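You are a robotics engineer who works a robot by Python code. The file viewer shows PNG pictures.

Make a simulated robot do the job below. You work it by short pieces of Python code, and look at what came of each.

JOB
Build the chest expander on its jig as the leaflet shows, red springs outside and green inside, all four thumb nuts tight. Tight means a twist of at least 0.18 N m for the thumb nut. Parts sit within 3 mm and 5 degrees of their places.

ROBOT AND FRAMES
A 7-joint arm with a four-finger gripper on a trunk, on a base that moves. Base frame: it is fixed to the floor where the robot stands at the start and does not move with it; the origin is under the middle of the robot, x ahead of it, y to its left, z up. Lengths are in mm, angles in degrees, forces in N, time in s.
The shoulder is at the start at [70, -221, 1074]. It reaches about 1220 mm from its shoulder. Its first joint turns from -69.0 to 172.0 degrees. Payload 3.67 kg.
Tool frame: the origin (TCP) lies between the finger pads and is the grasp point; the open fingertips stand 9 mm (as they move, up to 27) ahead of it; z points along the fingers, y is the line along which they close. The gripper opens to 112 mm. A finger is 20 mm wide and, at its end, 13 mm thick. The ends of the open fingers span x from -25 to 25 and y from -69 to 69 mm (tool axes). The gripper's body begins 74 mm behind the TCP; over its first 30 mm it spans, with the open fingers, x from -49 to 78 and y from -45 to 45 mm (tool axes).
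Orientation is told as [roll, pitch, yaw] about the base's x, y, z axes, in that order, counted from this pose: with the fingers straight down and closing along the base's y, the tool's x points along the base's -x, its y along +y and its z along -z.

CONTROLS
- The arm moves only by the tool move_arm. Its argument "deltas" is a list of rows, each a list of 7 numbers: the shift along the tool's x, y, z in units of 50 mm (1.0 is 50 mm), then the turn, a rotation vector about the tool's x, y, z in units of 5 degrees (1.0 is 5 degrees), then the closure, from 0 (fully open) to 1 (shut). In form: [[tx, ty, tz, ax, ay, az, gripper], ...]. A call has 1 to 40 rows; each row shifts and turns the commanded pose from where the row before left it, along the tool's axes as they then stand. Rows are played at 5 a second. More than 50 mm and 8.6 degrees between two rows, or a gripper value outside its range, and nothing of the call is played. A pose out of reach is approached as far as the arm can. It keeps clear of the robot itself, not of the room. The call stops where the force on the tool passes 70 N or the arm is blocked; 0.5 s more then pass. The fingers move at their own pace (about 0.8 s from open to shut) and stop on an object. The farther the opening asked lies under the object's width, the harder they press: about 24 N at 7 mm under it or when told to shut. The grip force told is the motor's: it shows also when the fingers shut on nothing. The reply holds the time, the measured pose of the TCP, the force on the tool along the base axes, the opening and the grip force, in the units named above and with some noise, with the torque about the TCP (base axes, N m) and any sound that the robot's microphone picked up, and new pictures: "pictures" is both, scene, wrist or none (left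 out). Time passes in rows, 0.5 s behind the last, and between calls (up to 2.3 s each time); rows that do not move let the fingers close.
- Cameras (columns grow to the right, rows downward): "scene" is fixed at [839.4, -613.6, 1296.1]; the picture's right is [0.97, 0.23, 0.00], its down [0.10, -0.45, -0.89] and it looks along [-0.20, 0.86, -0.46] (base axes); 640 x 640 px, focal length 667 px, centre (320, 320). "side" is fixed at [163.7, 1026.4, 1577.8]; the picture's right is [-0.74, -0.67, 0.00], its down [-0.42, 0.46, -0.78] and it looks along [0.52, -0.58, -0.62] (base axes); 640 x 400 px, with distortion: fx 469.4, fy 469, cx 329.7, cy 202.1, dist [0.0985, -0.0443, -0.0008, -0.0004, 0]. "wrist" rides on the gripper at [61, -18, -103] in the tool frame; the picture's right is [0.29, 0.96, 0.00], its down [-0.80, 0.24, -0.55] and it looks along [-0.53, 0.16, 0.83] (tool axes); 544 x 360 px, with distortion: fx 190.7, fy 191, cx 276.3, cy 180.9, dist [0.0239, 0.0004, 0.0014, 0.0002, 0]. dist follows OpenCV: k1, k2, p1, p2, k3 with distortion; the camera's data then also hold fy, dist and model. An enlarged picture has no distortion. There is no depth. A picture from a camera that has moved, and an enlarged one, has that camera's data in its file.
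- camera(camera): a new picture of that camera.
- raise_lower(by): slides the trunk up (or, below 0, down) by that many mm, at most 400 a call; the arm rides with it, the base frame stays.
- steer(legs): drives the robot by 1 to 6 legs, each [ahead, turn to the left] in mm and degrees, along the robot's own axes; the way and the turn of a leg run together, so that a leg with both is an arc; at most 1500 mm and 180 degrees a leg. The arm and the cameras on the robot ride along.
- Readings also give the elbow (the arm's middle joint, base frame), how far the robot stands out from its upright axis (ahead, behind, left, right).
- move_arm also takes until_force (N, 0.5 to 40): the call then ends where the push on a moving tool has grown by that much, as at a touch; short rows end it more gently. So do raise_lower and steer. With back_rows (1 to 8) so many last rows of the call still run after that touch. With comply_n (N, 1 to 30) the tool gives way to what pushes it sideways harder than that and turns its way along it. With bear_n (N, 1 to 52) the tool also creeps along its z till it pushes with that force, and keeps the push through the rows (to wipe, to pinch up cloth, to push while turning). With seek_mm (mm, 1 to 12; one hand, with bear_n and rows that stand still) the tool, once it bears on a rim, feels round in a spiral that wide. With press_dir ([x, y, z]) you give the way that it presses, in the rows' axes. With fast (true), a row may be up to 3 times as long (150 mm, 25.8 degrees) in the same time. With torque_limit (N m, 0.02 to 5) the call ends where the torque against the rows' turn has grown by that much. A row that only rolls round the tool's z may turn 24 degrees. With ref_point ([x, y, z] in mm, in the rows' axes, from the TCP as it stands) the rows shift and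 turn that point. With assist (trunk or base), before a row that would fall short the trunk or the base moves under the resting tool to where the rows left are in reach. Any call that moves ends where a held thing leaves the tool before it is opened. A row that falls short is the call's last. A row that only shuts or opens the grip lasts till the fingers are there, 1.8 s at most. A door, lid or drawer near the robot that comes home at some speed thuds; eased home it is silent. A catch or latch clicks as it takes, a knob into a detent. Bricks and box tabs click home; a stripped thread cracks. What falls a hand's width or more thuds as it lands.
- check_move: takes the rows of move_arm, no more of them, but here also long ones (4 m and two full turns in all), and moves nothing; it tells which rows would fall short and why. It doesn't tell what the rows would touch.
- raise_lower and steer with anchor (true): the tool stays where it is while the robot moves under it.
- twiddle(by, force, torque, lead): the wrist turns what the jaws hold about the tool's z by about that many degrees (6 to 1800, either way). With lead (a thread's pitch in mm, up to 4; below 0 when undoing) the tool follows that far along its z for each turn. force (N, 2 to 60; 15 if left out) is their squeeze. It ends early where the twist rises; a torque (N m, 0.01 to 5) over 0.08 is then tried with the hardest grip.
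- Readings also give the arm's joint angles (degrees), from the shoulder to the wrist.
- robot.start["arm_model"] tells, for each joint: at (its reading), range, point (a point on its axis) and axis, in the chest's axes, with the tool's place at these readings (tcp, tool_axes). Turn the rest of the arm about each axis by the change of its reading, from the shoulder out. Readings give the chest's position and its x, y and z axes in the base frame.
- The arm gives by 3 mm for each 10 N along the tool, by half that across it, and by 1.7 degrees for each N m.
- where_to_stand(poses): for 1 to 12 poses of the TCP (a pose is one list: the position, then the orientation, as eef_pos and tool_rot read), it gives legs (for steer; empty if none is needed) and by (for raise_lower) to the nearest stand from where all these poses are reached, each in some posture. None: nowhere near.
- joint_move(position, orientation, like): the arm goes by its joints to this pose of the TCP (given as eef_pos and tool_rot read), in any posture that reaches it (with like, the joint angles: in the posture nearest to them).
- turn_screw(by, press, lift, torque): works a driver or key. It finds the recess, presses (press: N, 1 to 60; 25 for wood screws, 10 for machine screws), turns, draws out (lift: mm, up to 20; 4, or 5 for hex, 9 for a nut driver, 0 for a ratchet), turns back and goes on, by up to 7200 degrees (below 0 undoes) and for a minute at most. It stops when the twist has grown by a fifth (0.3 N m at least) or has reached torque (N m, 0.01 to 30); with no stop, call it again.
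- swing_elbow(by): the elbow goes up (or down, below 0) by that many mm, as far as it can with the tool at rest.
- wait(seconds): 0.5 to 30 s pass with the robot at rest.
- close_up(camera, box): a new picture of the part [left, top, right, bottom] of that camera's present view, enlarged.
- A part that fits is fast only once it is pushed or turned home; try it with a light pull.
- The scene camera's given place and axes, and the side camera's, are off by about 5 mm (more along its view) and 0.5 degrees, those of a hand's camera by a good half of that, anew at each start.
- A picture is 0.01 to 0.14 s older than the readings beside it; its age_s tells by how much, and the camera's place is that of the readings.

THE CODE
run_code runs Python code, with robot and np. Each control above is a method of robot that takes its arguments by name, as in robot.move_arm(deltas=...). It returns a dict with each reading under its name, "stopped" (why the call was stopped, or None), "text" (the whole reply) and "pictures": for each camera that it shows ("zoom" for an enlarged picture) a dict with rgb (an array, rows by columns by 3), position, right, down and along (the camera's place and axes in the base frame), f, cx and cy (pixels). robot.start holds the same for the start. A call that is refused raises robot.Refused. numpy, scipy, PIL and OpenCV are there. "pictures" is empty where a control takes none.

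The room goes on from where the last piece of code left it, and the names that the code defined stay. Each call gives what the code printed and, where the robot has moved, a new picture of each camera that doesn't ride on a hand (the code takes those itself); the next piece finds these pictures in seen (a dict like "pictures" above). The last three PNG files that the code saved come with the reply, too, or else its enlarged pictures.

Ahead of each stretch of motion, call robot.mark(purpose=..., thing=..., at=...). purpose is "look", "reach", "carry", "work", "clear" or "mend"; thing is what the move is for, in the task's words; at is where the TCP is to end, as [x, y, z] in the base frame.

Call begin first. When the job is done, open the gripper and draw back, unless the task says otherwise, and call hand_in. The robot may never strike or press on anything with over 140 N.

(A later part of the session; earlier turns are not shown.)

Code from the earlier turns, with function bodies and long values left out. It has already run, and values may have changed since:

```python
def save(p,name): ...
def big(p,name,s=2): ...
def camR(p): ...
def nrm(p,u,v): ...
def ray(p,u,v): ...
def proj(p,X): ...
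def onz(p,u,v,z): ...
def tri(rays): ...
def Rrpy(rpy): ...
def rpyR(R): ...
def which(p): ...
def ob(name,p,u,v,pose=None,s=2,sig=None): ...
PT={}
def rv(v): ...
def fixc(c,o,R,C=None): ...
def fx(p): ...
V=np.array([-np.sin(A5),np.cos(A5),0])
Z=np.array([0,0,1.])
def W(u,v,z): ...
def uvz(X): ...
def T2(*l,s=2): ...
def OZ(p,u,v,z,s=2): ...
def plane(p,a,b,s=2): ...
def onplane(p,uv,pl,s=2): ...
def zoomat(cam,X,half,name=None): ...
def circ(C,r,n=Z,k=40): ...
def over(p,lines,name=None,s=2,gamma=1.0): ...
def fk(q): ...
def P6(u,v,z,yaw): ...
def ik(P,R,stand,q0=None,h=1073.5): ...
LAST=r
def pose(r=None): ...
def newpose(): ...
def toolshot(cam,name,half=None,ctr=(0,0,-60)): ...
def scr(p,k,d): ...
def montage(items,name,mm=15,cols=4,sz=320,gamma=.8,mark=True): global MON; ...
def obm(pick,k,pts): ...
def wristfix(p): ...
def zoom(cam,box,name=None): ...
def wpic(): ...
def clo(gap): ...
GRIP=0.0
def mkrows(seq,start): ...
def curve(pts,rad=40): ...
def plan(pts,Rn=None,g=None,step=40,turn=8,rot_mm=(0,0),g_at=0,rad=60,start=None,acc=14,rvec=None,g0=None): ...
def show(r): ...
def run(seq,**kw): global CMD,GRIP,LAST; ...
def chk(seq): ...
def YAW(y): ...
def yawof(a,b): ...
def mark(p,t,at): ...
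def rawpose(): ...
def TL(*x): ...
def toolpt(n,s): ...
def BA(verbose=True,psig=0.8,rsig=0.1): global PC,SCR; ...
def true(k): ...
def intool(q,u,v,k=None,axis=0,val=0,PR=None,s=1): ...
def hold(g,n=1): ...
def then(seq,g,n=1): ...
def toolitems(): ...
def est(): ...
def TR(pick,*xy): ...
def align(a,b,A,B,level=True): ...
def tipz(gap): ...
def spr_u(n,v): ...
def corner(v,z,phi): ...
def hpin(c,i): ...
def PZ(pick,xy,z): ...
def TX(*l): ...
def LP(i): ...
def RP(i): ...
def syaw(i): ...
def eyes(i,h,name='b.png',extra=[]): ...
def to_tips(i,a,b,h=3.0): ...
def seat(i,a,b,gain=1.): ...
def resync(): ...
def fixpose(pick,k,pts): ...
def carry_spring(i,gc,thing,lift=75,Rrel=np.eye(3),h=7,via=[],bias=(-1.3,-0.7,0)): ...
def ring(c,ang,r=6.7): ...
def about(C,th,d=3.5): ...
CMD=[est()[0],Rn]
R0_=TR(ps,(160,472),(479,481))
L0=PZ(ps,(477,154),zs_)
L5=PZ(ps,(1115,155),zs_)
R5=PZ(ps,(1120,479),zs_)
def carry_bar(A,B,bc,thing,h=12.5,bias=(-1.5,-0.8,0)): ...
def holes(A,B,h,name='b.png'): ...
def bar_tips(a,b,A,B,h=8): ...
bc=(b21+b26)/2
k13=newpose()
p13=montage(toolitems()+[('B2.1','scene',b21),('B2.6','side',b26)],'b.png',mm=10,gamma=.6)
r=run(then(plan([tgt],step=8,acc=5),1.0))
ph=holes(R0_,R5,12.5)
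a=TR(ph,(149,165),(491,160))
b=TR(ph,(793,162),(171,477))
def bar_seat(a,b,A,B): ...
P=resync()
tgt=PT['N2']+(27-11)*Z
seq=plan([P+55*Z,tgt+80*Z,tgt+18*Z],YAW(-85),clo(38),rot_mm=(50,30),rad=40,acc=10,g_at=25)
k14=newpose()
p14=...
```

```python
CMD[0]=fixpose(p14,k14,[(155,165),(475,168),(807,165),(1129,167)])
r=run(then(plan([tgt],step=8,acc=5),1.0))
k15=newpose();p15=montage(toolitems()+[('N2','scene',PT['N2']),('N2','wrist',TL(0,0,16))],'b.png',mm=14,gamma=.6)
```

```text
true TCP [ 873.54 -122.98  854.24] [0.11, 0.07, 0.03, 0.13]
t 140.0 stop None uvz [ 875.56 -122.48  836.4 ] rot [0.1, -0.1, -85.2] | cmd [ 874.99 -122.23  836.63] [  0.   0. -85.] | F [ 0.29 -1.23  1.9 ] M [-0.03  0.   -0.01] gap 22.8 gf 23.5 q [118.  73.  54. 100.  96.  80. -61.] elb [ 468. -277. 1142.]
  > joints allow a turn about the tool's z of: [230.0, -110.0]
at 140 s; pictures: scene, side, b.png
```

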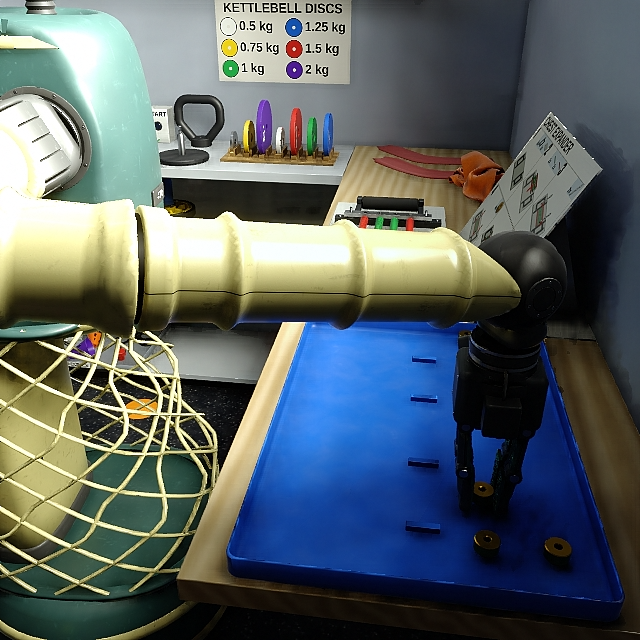

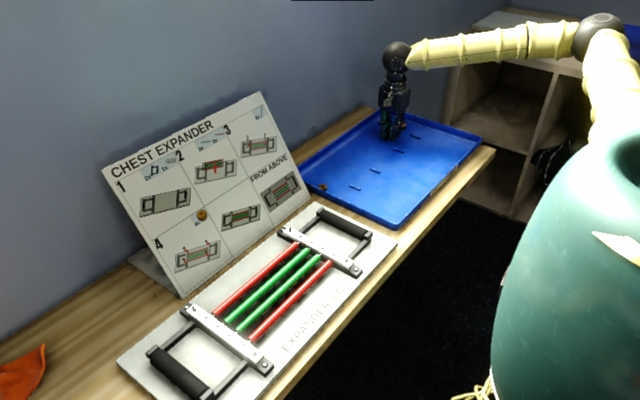

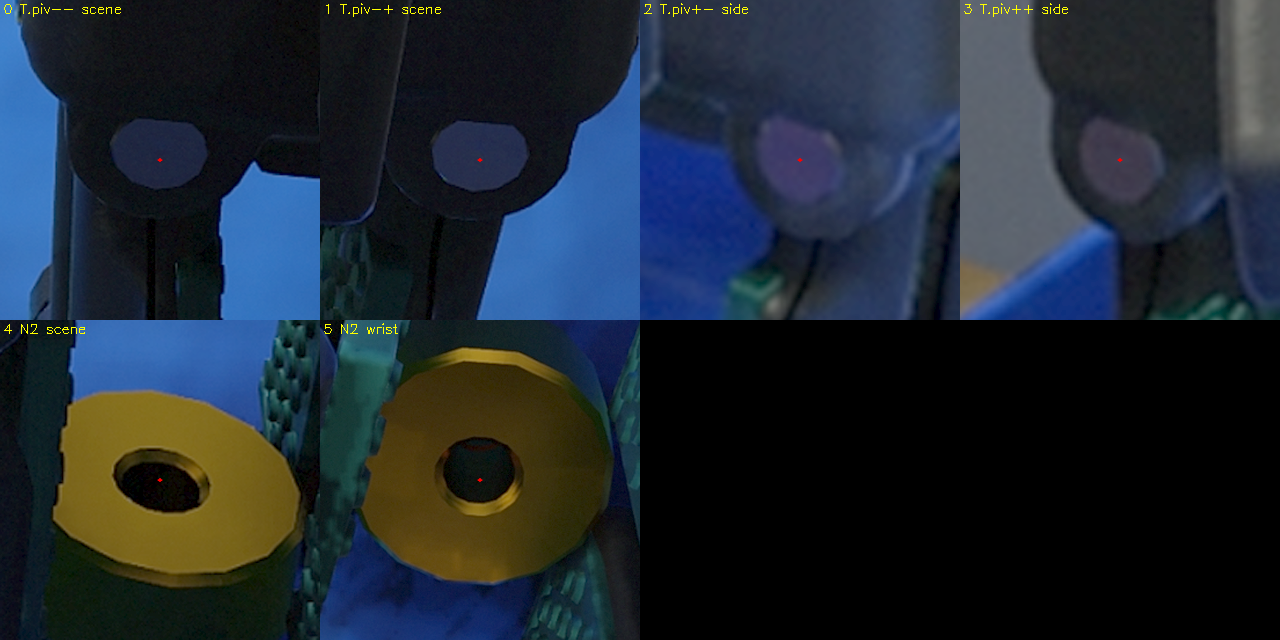

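```python
Pt=fixpose(p15,k15,[(160,152),(480,154),(798,158),(1120,159)]);NZ=Pt[2]-PT['N2'][2];print(NZ)
def carry_nut(S,thing,yaw=-85,bias=(-1.3,-0.7,0),off=None,via=[]):
    Rn=YAW(yaw);off=np.array([0,0,NZ+18.]) if off is None else off;tgt=S+3.5*Z-Rn@off+W(*bias)
    seq=plan([CMD[0]+80*Z]+via+[tgt+38*Z,tgt],Rn,rot_mm=(60,35),rad=38,acc=9,step=40);chk(seq)
    mark('carry',thing,tgt-5*Z);run(seq)
def nutshot(S,name='b.png',x=0):
    k=newpose();T=TL(x,0,NZ);B=TL(x,0,NZ+18)
    return k,montage(toolitems()+[('nut','scene',TL(x,0,NZ+10),[circ(T,12),circ(B,8),circ(S,2)]),('nut','side',TL(x,0,NZ+10),[circ(T,12),circ(B,8),circ(S,2)]),('nut','wrist',T)],name,mm=16,gamma=.6)
CMD[0]=(Pt+CMD[0])/2
carry_nut(R0_,'first thumb nut');k16,p16=nutshot(R0_)
```

```text
true TCP [ 875.35 -122.01  836.79] [0.09, 0.08, 0.06, 0.16]
16.158897282809562
21 rows: every row is in reach
t 144.6 stop None uvz [652.91 424.81 890.7 ] rot [0.1, 0.1, -85.2] | cmd [651.34 422.45 890.04] [  0.   0. -85.] | F [ 0.24 -0.72 -1.1 ] M [ 0.01 -0.   -0.01] gap 22.8 gf 23.7 q [118.  28.  67. 129. 104.  68.   8.] elb [ 677.   34. 1286.]
  > joints allow a turn about the tool's z of: [210.0, -180.0]
at 145 s; pictures: scene, side, b.png
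```

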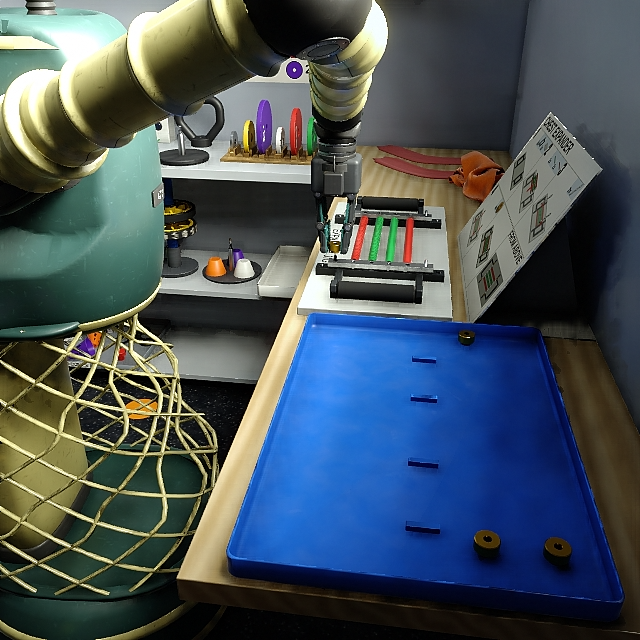

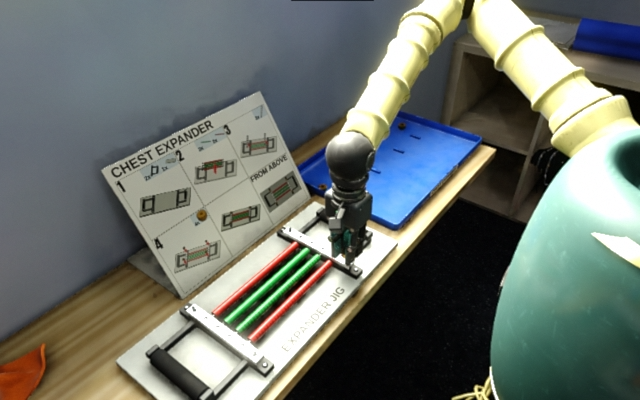

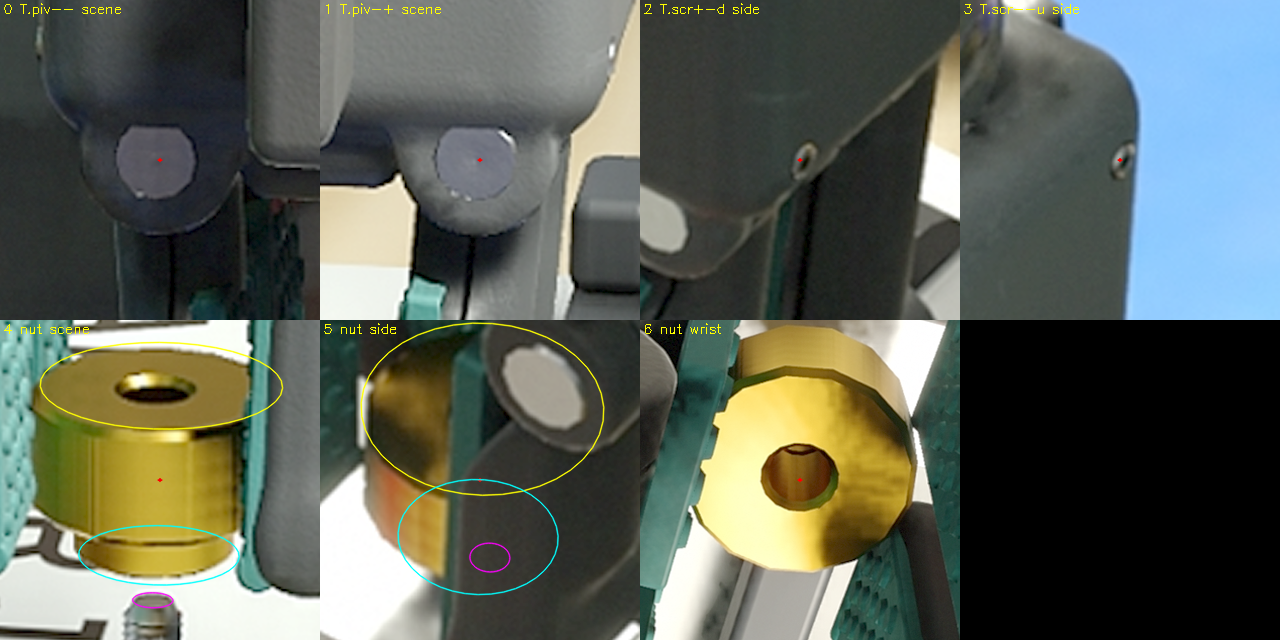

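```python
def nut_down(S,Pt,off=None,f=3):
    R=est()[1];B=Pt+R@(np.array([0,0,NZ+17.3]) if off is None else off);d=S-B;print('  to stud',uvz(d))
    dz=-d[2];d[2]=0;Pa=CMD[0]+d;Rc=CMD[1]
    r=run([(Pa-h*Z,Rc,1.) for h in (dz*.35,dz*.75,dz+.5,dz+2,dz+3.5,dz+5)],until_force=f)
    if r['stopped']: CMD[:]=[est()[0],Rc]
    return r
Pt=fixpose(p16,k16,[(156,161),(476,162),(805,162),(1124,161)])
nut_down(R0_,Pt);k17,p17=nutshot(R0_)
```

```text
true TCP [652.34 424.66 890.55] [0.05, 0.05, 0.08, 0.03]
  to stud [ 0.29 -1.57 -4.72]
t 146.1 stop None uvz [653.31 422.47 883.1 ] rot [0.1, 0.1, -85.2] | cmd [651.63 420.89 880.32] [  0.   0. -85.] | F [-0.65  0.56  0.2 ] M [ 0.03 -0.   -0.01] gap 22.8 gf 23.3 q [118.  28.  66. 129. 103.  67.   8.] elb [ 681.   37. 1279.]
  > joints allow a turn about the tool's z of: [210.0, -180.0]
at 146 s; pictures: scene, side, b.png
```

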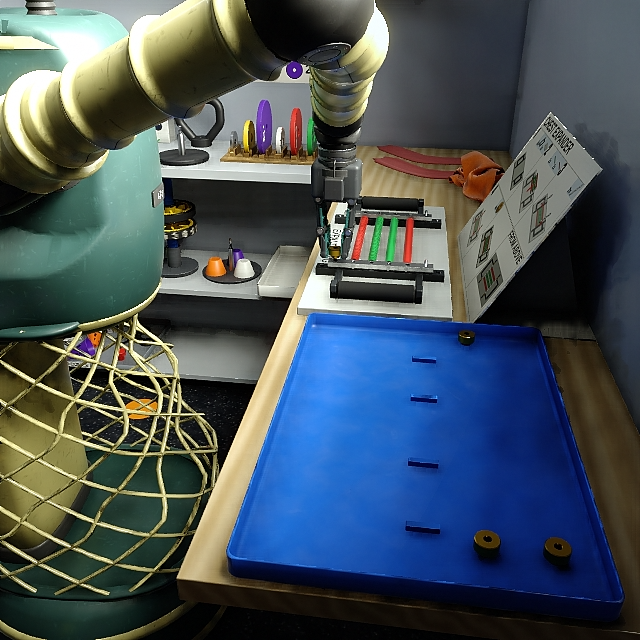

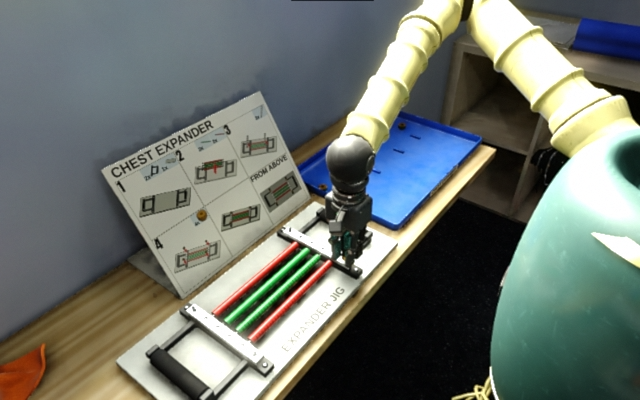

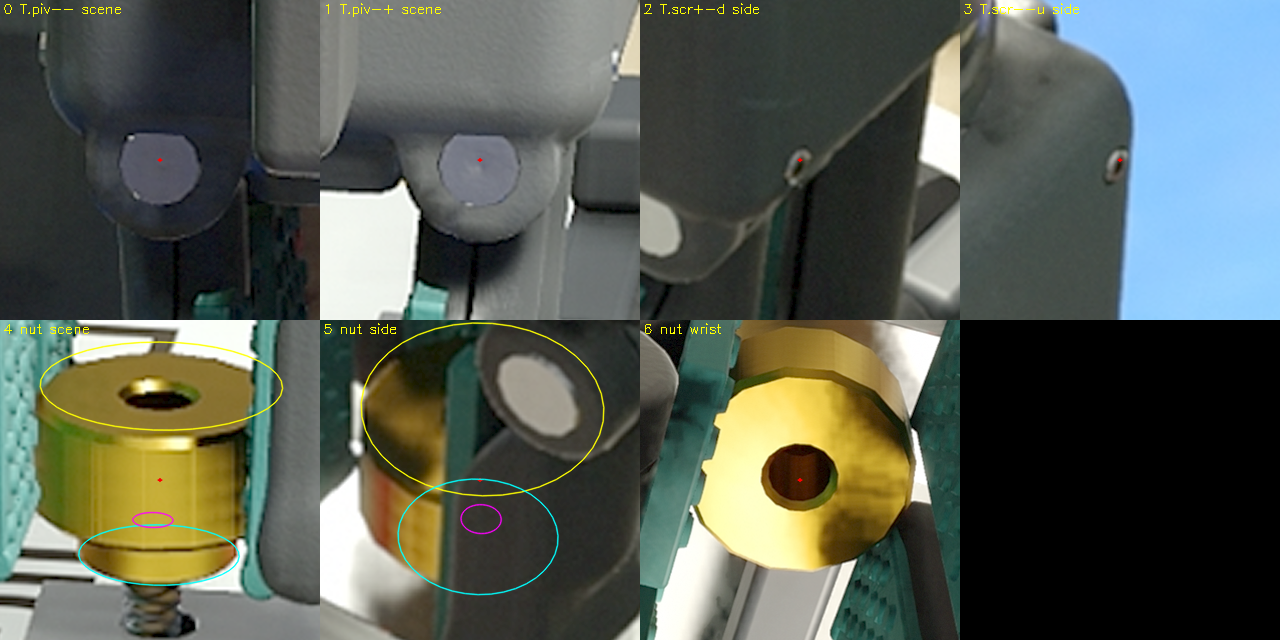

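```python
Pt=fixpose(p17,k17,[(160,168),(480,169),(799,166),(1117,166)])
def turn_rows(deg,first=np.zeros(3),per=20):
    n=int(np.ceil(abs(deg)/per));rows=[[0,0,0,0,0,deg/n/5,1.0] for i in range(n)];rows[0][:3]=[float(a) for a in CMD[1].T@first/50];return rows
def raw(rows,**kw):
    global LAST,CMD,GRIP
    r=robot.move_arm(deltas=rows,**kw);LAST=r;GRIP=rows[-1][6];CMD=list(est());show(r);return r
d=R0_-Pt;d[2]=0
mark('work','first thumb nut',Pt-7*Z)
raw(turn_rows(150,d*.7),bear_n=4,torque_limit=0.15)
k18,p18=nutshot(R0_)
```

```text
true TCP [653.28 422.5  882.23] [0.06, 0.06, 0.03, 0.12]
t 148.6 stop None uvz [653.48 423.36 876.4 ] rot [0.0, -0.1, 124.6] | cmd [652.94 422.49 876.89] [ -0.13  -0.08 124.66] | F [-0.26  0.42  3.5 ] M [-0.01 -0.02  0.04] gap 22.8 gf 24.3 q [133.  19.  50. 129. 113.  50. 152.] elb [ 624.  100. 1396.]
  > joints allow a turn about the tool's z of: [60.0, -330.0]
at 149 s; pictures: scene, side, b.png
```

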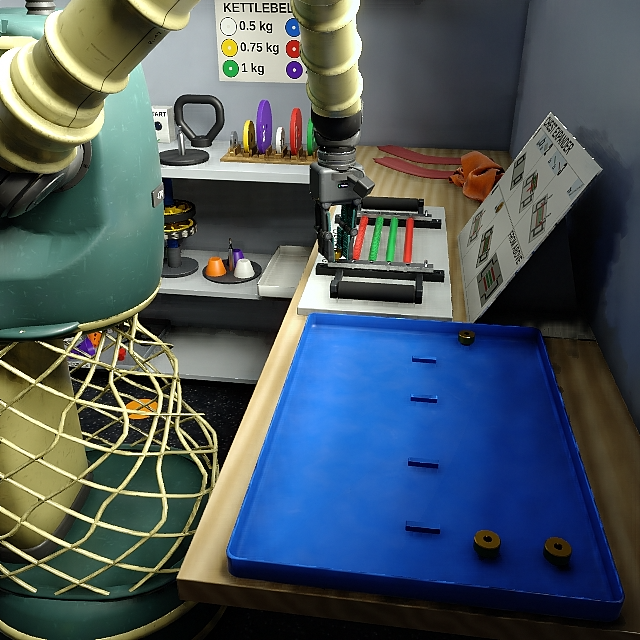

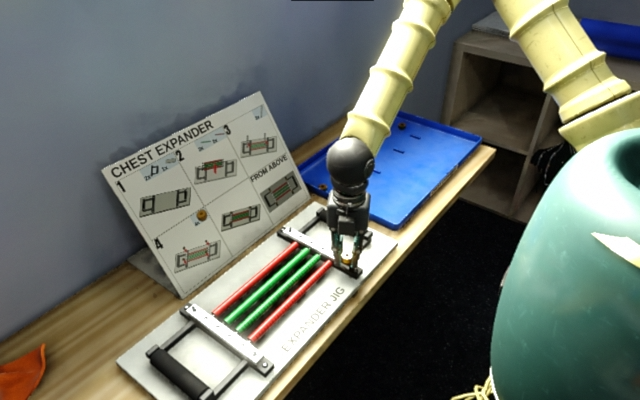

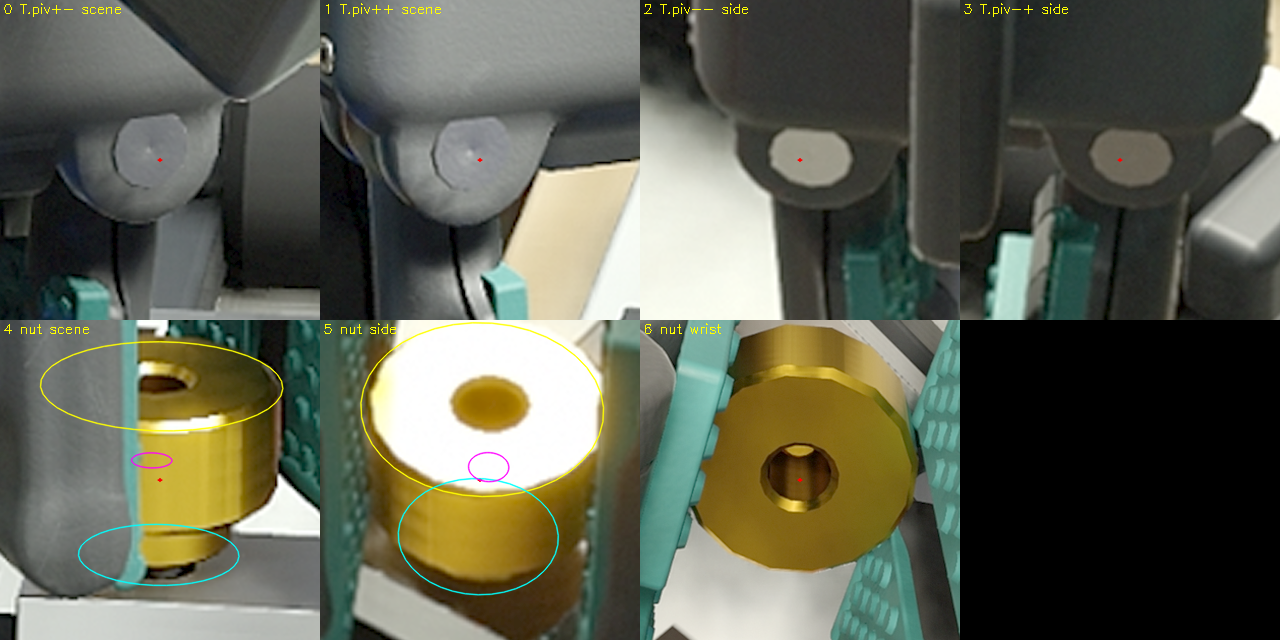

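```python
print(TR(p18,(156,378),(490,404)))
def twid(**kw):
    global LAST,CMD,GRIP
    r=robot.twiddle(**kw);LAST=r;CMD=list(est());GRIP=clo(r['finger_gap']);show(r);return r
twid(by=1400,force=15,torque=0.25,lead=1.0)
k19,p19=nutshot(R0_)
```

```text
tri [652.85 423.09 861.13] [0.09, 0.09]
[613.49 478.38 861.13]
t 194.8 stop the twist at the wrist rose to the torque asked for uvz [653.39 422.26 872.7 ] rot [0.1, -0.1, -89.3] | cmd [652.68 422.35 872.5 ] [  0.03  -0.11 -89.25] | F [0.04 0.5  0.2 ] M [ 0.02 -0.03  0.01] gap 35.0 gf 0.1 q [124.  24.  58. 129. 106.  60.  11.] elb [ 661.   62. 1330.]
  > mean force: [-0.2, 0.28, 0.04]
  > fingers rolled: 993.0
  > strokes: 8
  > stopped: the twist at the wrist rose to the torque asked for
at 195 s; pictures: scene, side, b.png
```

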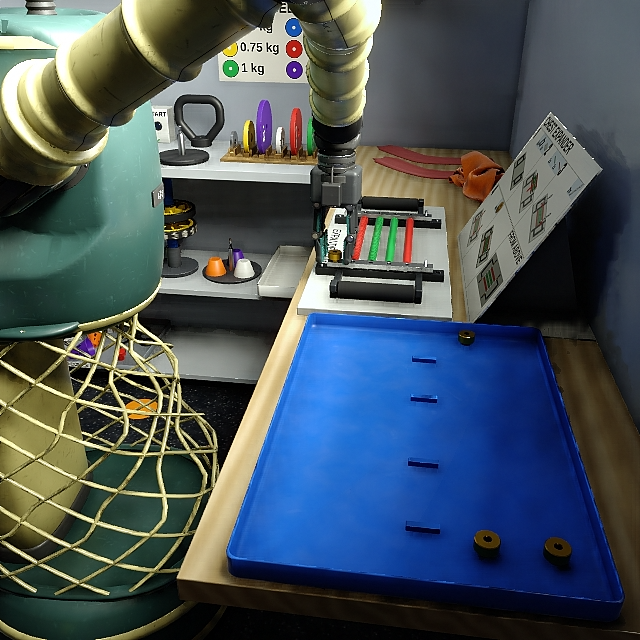

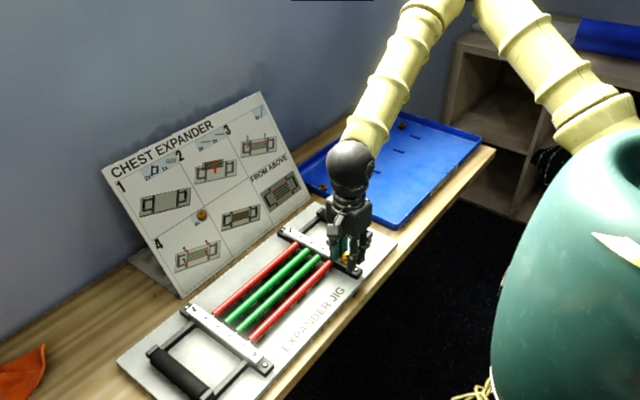

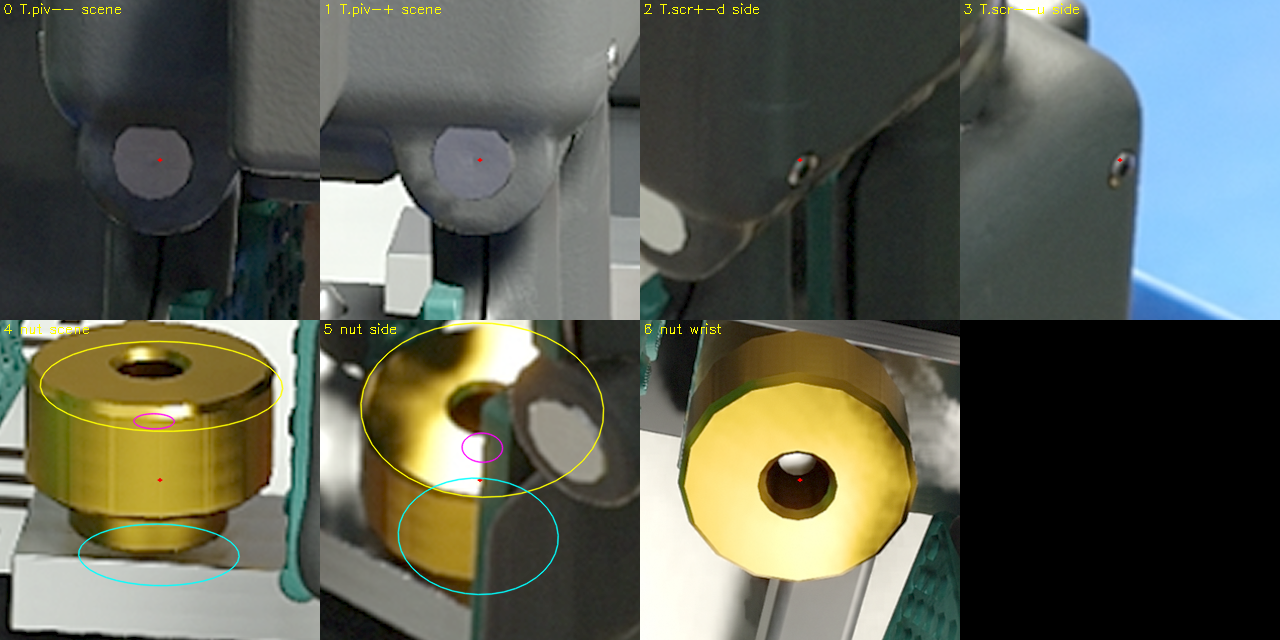

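```python
TR(p19,(151,363),(485,406))
def reach_nut(n,thing,prev,dv=0,via=[]):
    global tgt
    P=CMD[0];tgt=PT[n]+(27-11)*Z+dv*V
    mark('reach',thing,tgt)
    seq=plan([P+60*Z]+via+[tgt+80*Z,tgt+18*Z],YAW(-85),clo(38),rot_mm=(40,30),rad=36,acc=10,g_at=25);run(seq)
    k=newpose();return k,montage(toolitems()+[(n,'scene',PT[n]),(n,'wrist',PT[n])],'b.png',mm=10,gamma=.6)
k20,p20=reach_nut('N3','second thumb nut','first thumb nut')
```

```text
tri [652.28 423.31 858.51] [0.08, 0.08]
t 200.3 stop None uvz [ 873.88 -189.89  855.4 ] rot [0.0, 0.1, -84.8] | cmd [ 875.15 -192.34  854.63] [  0.   0. -85.] | F [ 0.35 -0.63 -0.2 ] M [ 0.03 -0.02 -0.03] gap 38.2 gf 0.1 q [129.  74.  42.  96.  99.  80. -69.] elb [ 447. -288. 1157.]
  > joints allow a turn about the tool's z of: [240.0, -100.0]
at 200 s; pictures: scene, side, b.png
```

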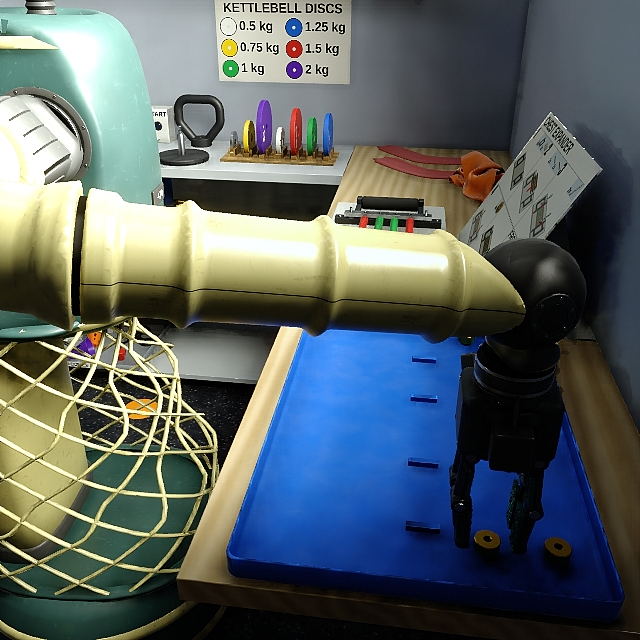

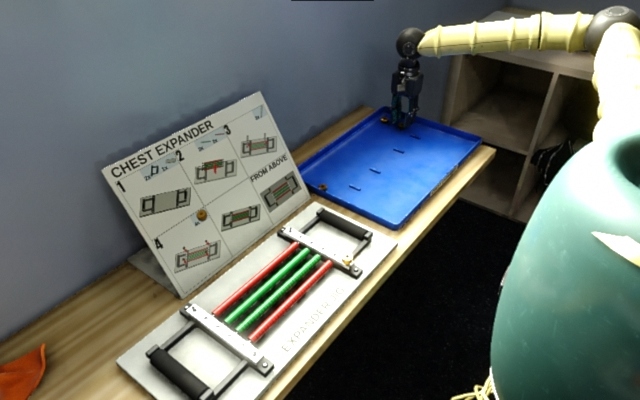

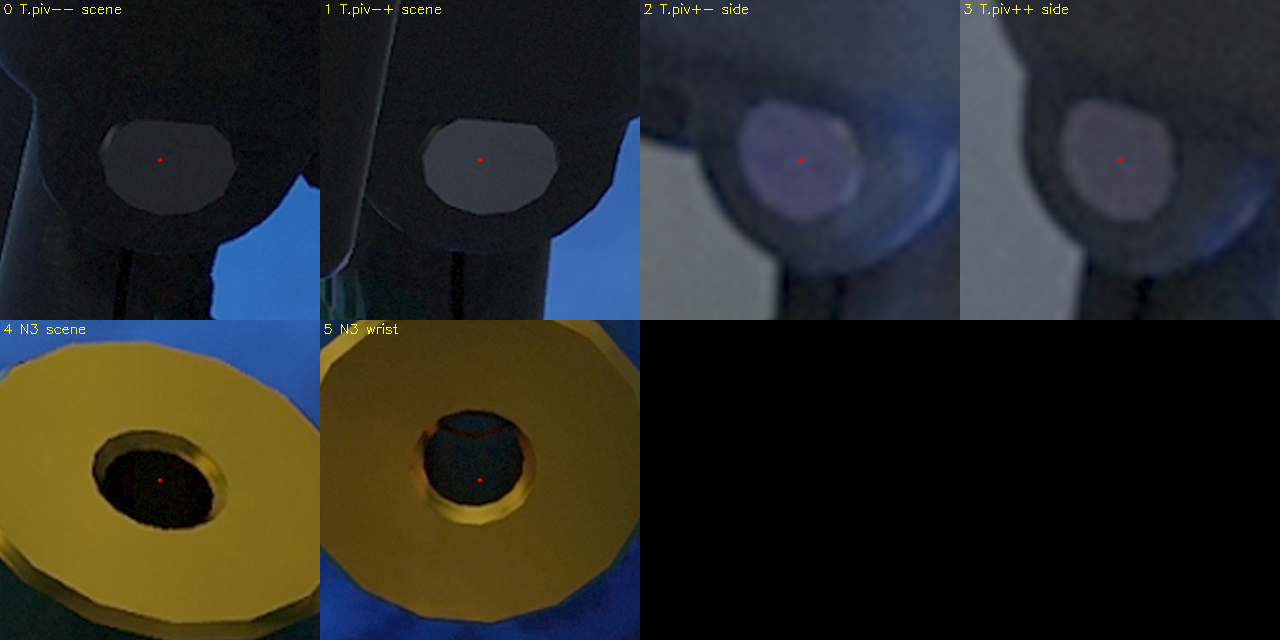

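```python
CMD[0]=fixpose(p20,k20,[(169,163),(490,163),(796,159),(1117,160)])
r=run(then(plan([tgt],step=8,acc=5),1.0))
assert 22<r['finger_gap']<23.6
resync();carry_nut(L0,'second thumb nut',bias=(-1.6,-2,0));k21,p21=nutshot(L0)
```

```text
true TCP [ 874.36 -190.1   855.31] [0.09, 0.1, 0.04, 0.14]
t 201.8 stop None uvz [ 876.03 -192.78  836.8 ] rot [0.0, 0.1, -84.8] | cmd [ 875.15 -192.34  836.63] [  0.   0. -85.] | F [-0.29  0.13  0.  ] M [ 0.01 -0.    0.  ] gap 23.2 gf 23.9 q [128.  74.  42.  95.  99.  78. -70.] elb [ 449. -287. 1158.]
  > joints allow a turn about the tool's z of: [240.0, -100.0]
29 rows: every row is in reach
t 208.5 stop None uvz [651.05 699.62 889.8 ] rot [0.0, 0.1, -84.8] | cmd [650.6  700.7  890.04] [  0.   0. -85.] | F [ 0.18 -0.22 -0.2 ] M [-0.03  0.02  0.02] gap 22.7 gf 23.5 q [119.  -4.  68. 102. 117.  63.   9.] elb [ 661.  324. 1316.]
  > joints allow a turn about the tool's z of: [120.0, -180.0]
at 209 s; pictures: scene, side, b.png
```

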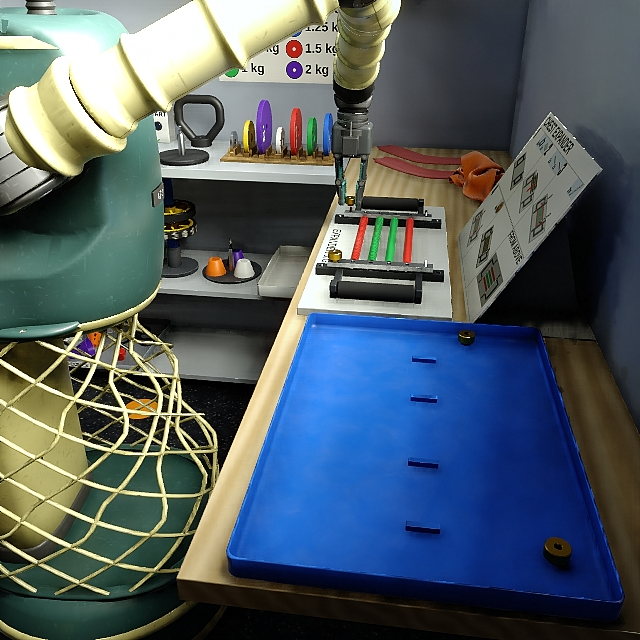

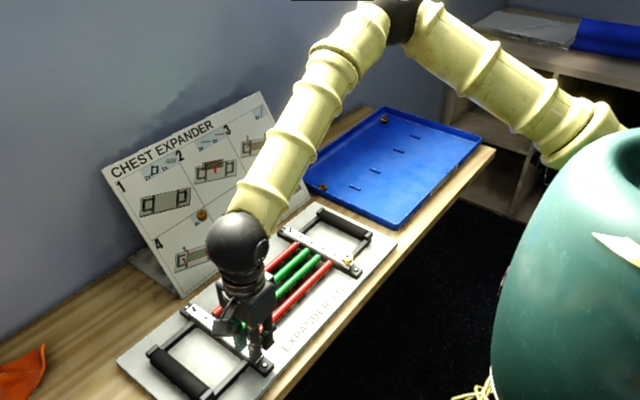

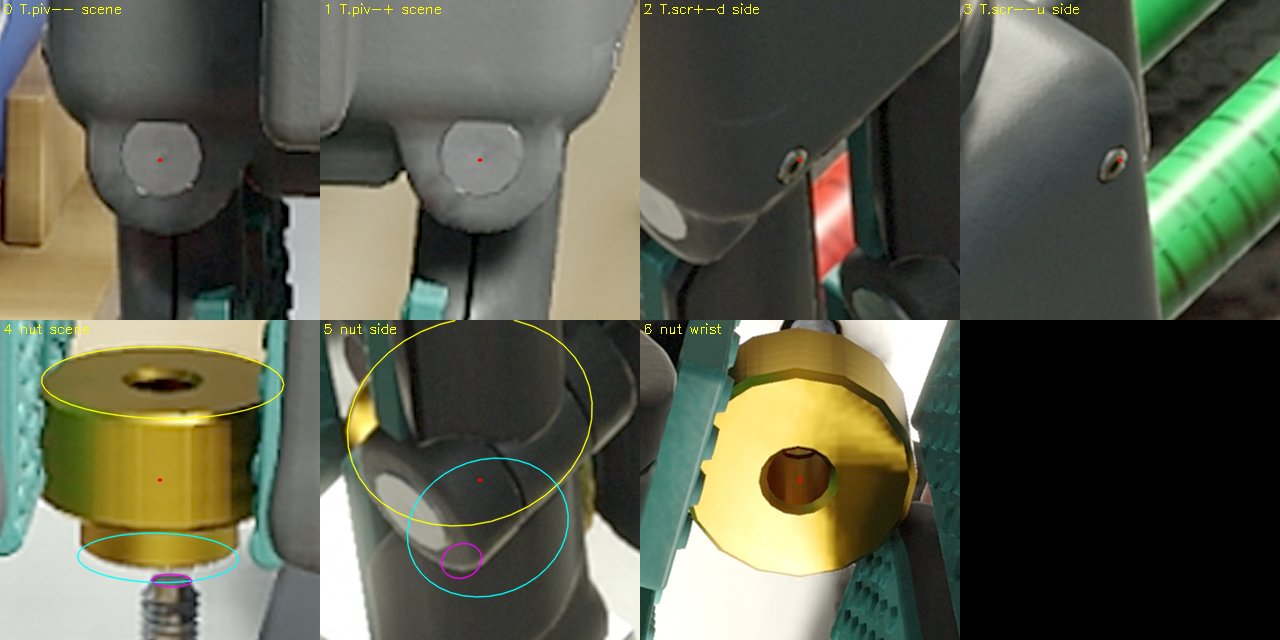

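```python
def nut_down(S,Pt,off=None,f=4):
    R=est()[1];B=Pt+R@(np.array([0,0,NZ+17.1]) if off is None else off);d=S-B;print('  to stud',uvz(d))
    dz=-d[2];d[2]=0;Pa=CMD[0]+d;Rc=CMD[1]
    r=run([(Pa-h*Z,Rc,1.) for h in (dz*.25,dz*.65,dz+.3,dz+2.3,dz+4.5,dz+6.7,dz+8.5)],until_force=f)
    if r['stopped']: CMD[:]=[est()[0],Rc]
    return r
Pt=fixpose(p21,k21,[(162,158),(482,158),(793,165),(1113,165)])
nut_down(L0,Pt);k22,p22=nutshot(L0)
```

```text
true TCP [651.03 700.58 889.79] [0.03, 0.06, 0.02, 0.05]
  to stud [ 1.22  2.04 -4.15]
t 210.3 stop None uvz [652.97 703.17 879.2 ] rot [0.0, 0.1, -84.8] | cmd [651.82 702.74 877.38] [  0.   0. -85.] | F [-0.73 -1.44  0.6 ] M [-0.03 -0.02  0.01] gap 22.7 gf 23.7 q [119.  -5.  68. 102. 116.  62.   9.] elb [ 660.  330. 1307.]
  > joints allow a turn about the tool's z of: [120.0, -180.0]
at 210 s; pictures: scene, side, b.png
```

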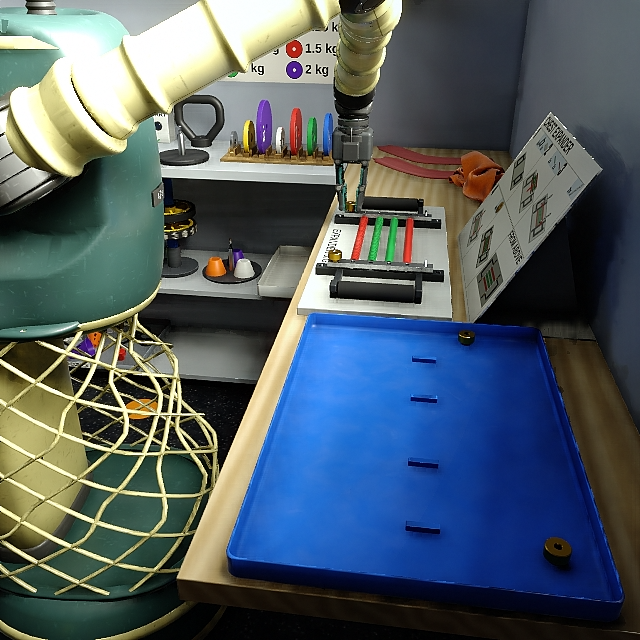

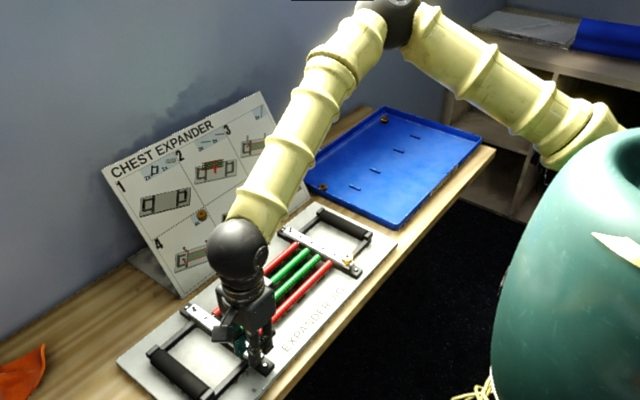

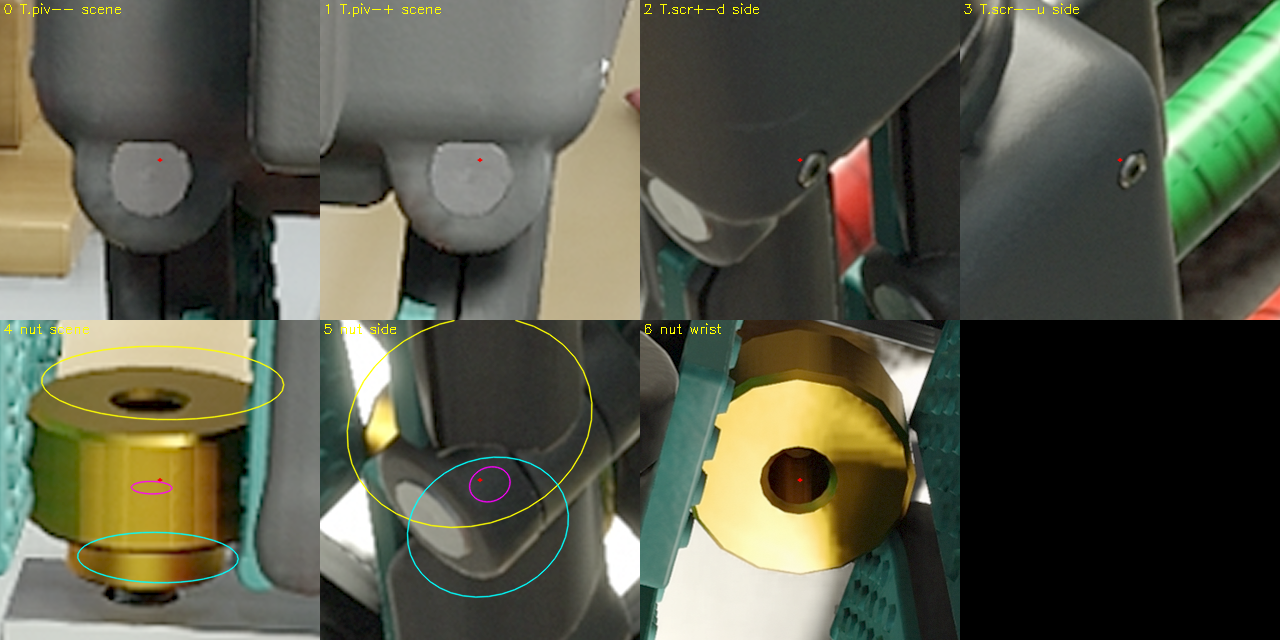

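```python
Pt=fixpose(p22,k22,[(151,177),(471,177),(811,171),(1132,170)])
mark('work','second thumb nut',Pt-3*Z)
r=raw(turn_rows(110),bear_n=4,torque_limit=0.15)
if not r['stopped']: twid(by=1400,force=15,torque=0.27,lead=1.0)
k23,p23=nutshot(L0)
```

```text
true TCP [652.1  702.65 877.6 ] [0.01, 0.03, 0.1, 0.11]
t 212.2 stop None uvz [653.13 702.75 878.8 ] rot [-0.2, 0.0, 164.8] | cmd [653.   702.08 877.36] [ -0.26  -0.01 164.75] | F [-1.44  1.93  4.2 ] M [-0.    0.06  0.05] gap 22.7 gf 23.8 q [134. -13.  55. 102. 137.  47. 106.] elb [ 568.  383. 1404.]
  > joints allow a turn about the tool's z of: [20.0, -290.0]
t 261.0 stop the twist at the wrist rose to the torque asked for uvz [653.36 703.03 873.5 ] rot [0.2, -0.1, -50.3] | cmd [652.38 702.36 873.07] [  0.14  -0.06 -50.31] | F [ 0.28 -0.23  0.6 ] M [-0.   -0.01  0.  ] gap 35.1 gf 0.0 q [106.  -1.  78. 102. 104.  75. -20.] elb [ 711.  304. 1210.]
  > mean force: [-0.25, 0.25, 0.3]
  > fingers rolled: 994.0
  > strokes: 8
  > stopped: the twist at the wrist rose to the torque asked for
at 261 s; pictures: scene, side, b.png
```

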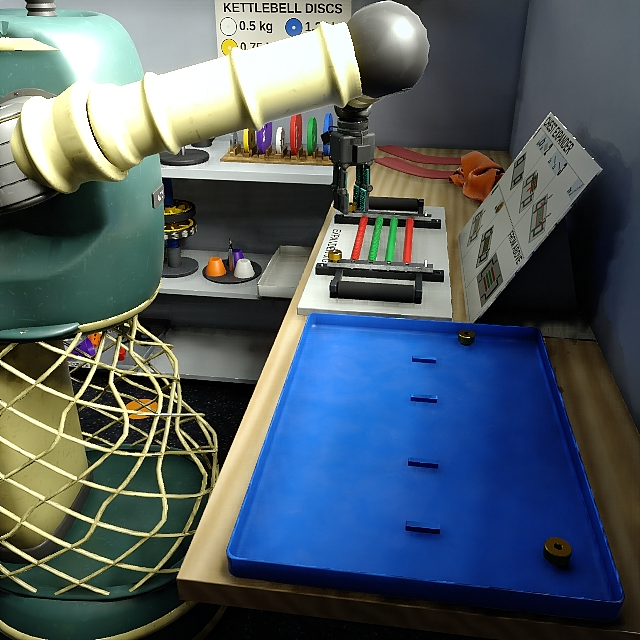

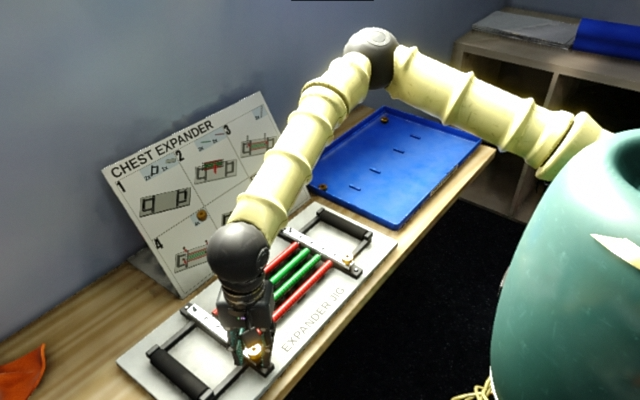

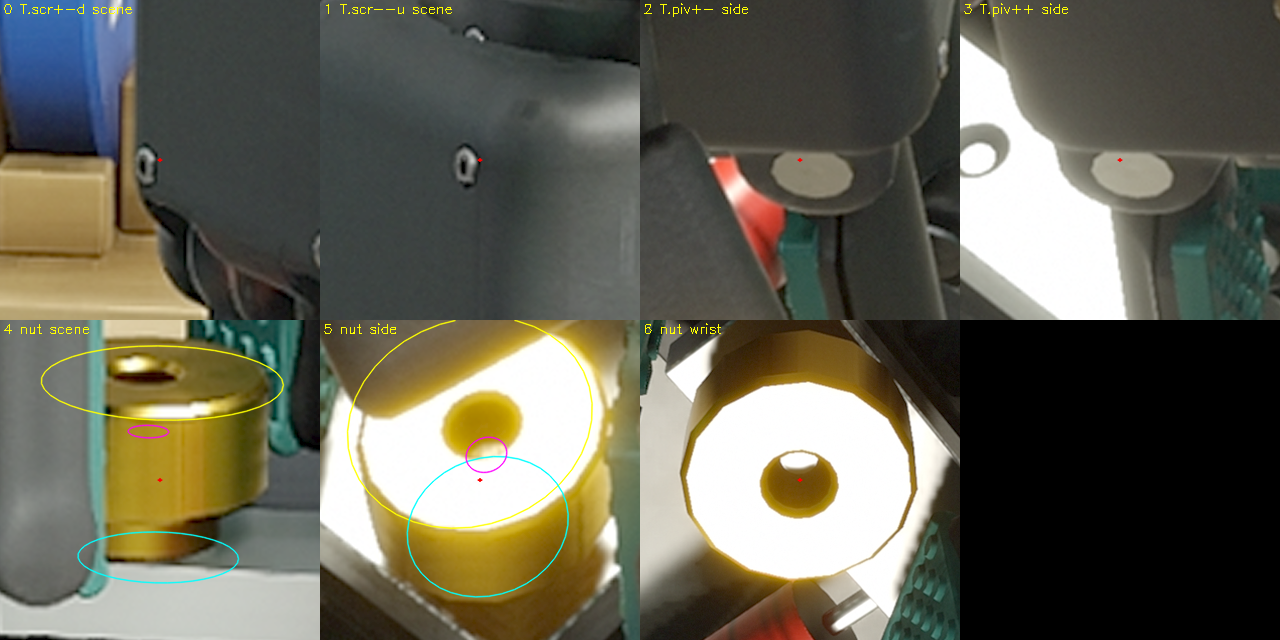

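```python
TR(p23,(144,369),(482,425))
k24,p24=reach_nut('N4','third thumb nut','second thumb nut')
```

```text
tri [651.53 703.15 858.61] [0.03, 0.03]
t 268.0 stop None uvz [ 944.81 -189.17  856.8 ] rot [-0.2, 0.2, -84.7] | cmd [ 940.17 -192.22  854.63] [  0.   0. -85.] | F [-0.16 -0.69  0.5 ] M [0.03 0.01 0.04] gap 37.4 gf 0.1 q [109.  70.  65.  85.  97.  84. -72.] elb [ 504. -259. 1124.]
  > joints allow a turn about the tool's z of: [240.0, -100.0]
at 268 s; pictures: scene, side, b.png
```

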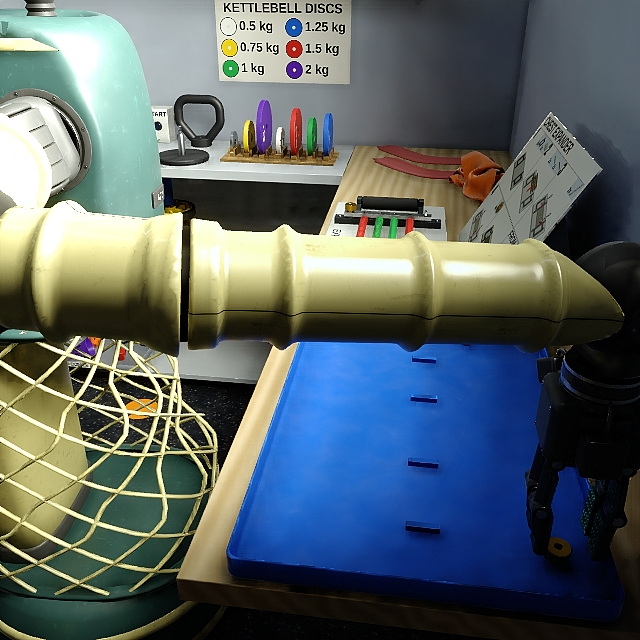

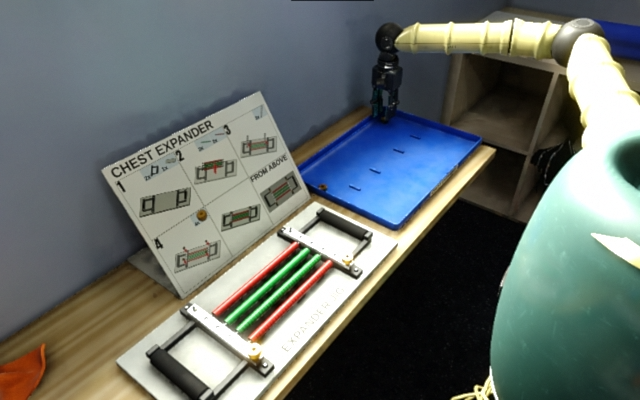

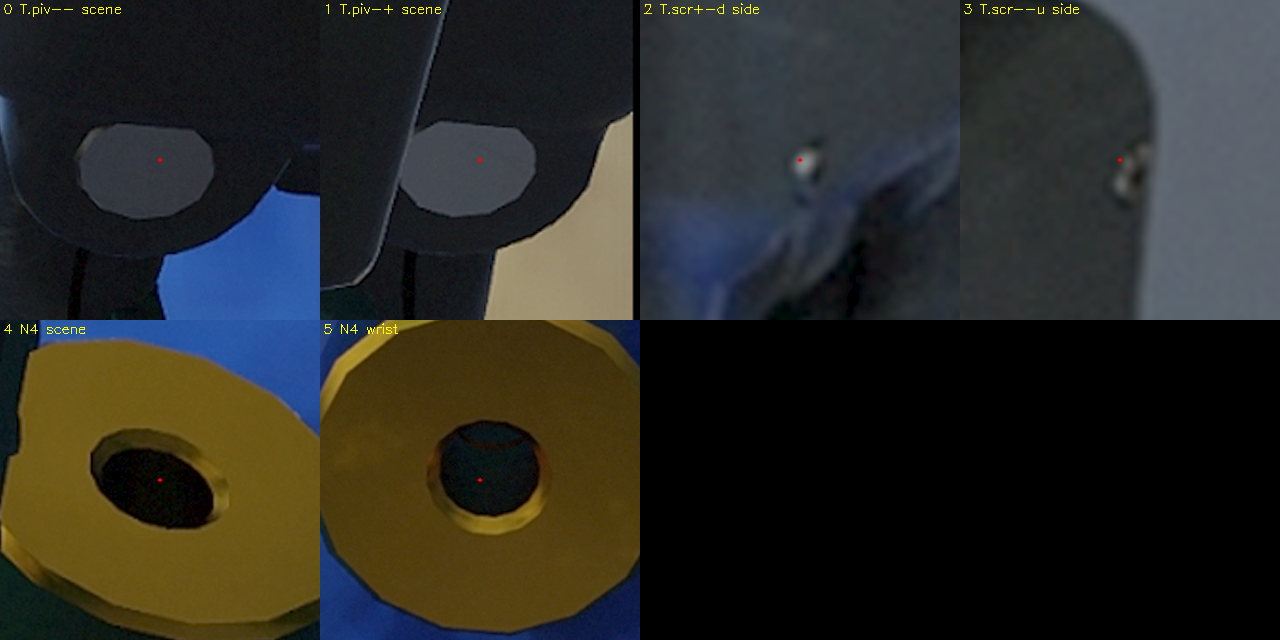

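```python
CMD=[fixpose(p24,k24,[(147,168),(468,166),(807,172),(1131,172)]),est()[1]]
r=run(then(plan([tgt+8*Z,tgt],YAW(-85),step=8,acc=5,rad=4),1.0))
assert 22<r['finger_gap']<23.6
resync();carry_nut(L5,'third thumb nut',bias=(-1.3,-0.7,0),via=[W(820,220,925)]);k25,p25=nutshot(L5)
```

```text
true TCP [ 944.22 -189.16  856.21] [0.05, 0.06, 0.11, 0.11]
t 269.6 stop None uvz [ 940.5 -192.5  836.8] rot [0.4, -0.1, -84.7] | cmd [ 940.17 -192.22  836.63] [  0.   0. -85.] | F [ 0.63  0.35 -0.1 ] M [0.01 0.02 0.  ] gap 23.7 gf 24.4 q [108.  70.  65.  86.  96.  82. -72.] elb [ 498. -262. 1119.]
  > joints allow a turn about the tool's z of: [240.0, -100.0]
Traceback (most recent call last):
  File "code80", line 4, in <module>
    assert 22<r['finger_gap']<23.6
           ^^^^^^^^^^^^^^^^^^^^^^^
AssertionError
at 270 s; pictures: scene, side
```

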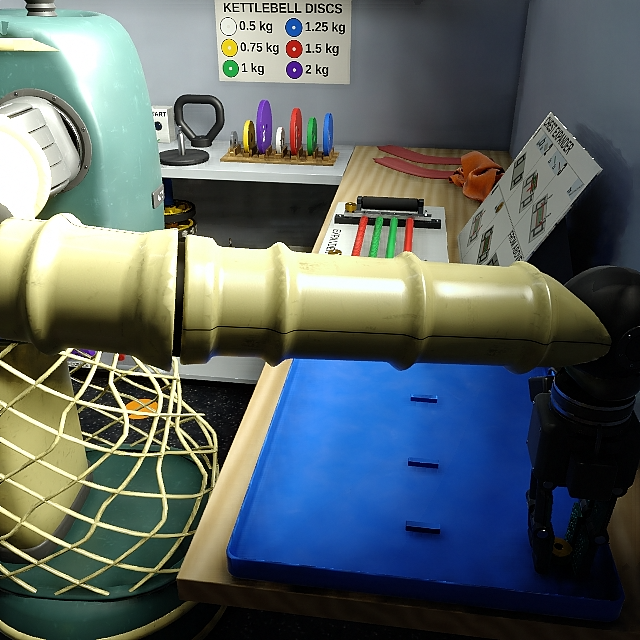

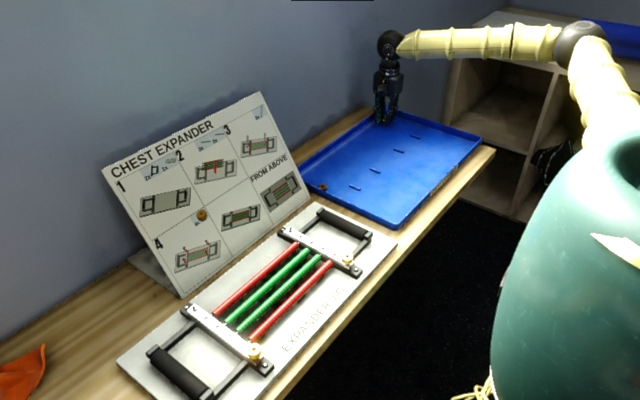

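```python
pq=montage([('N4','scene',PT['N4']),('N4','wrist',TL(0,0,NZ))],'b.png',mm=16,gamma=.6,sz=480,cols=2)
```

```text
at 270 s; pictures: b.png
```

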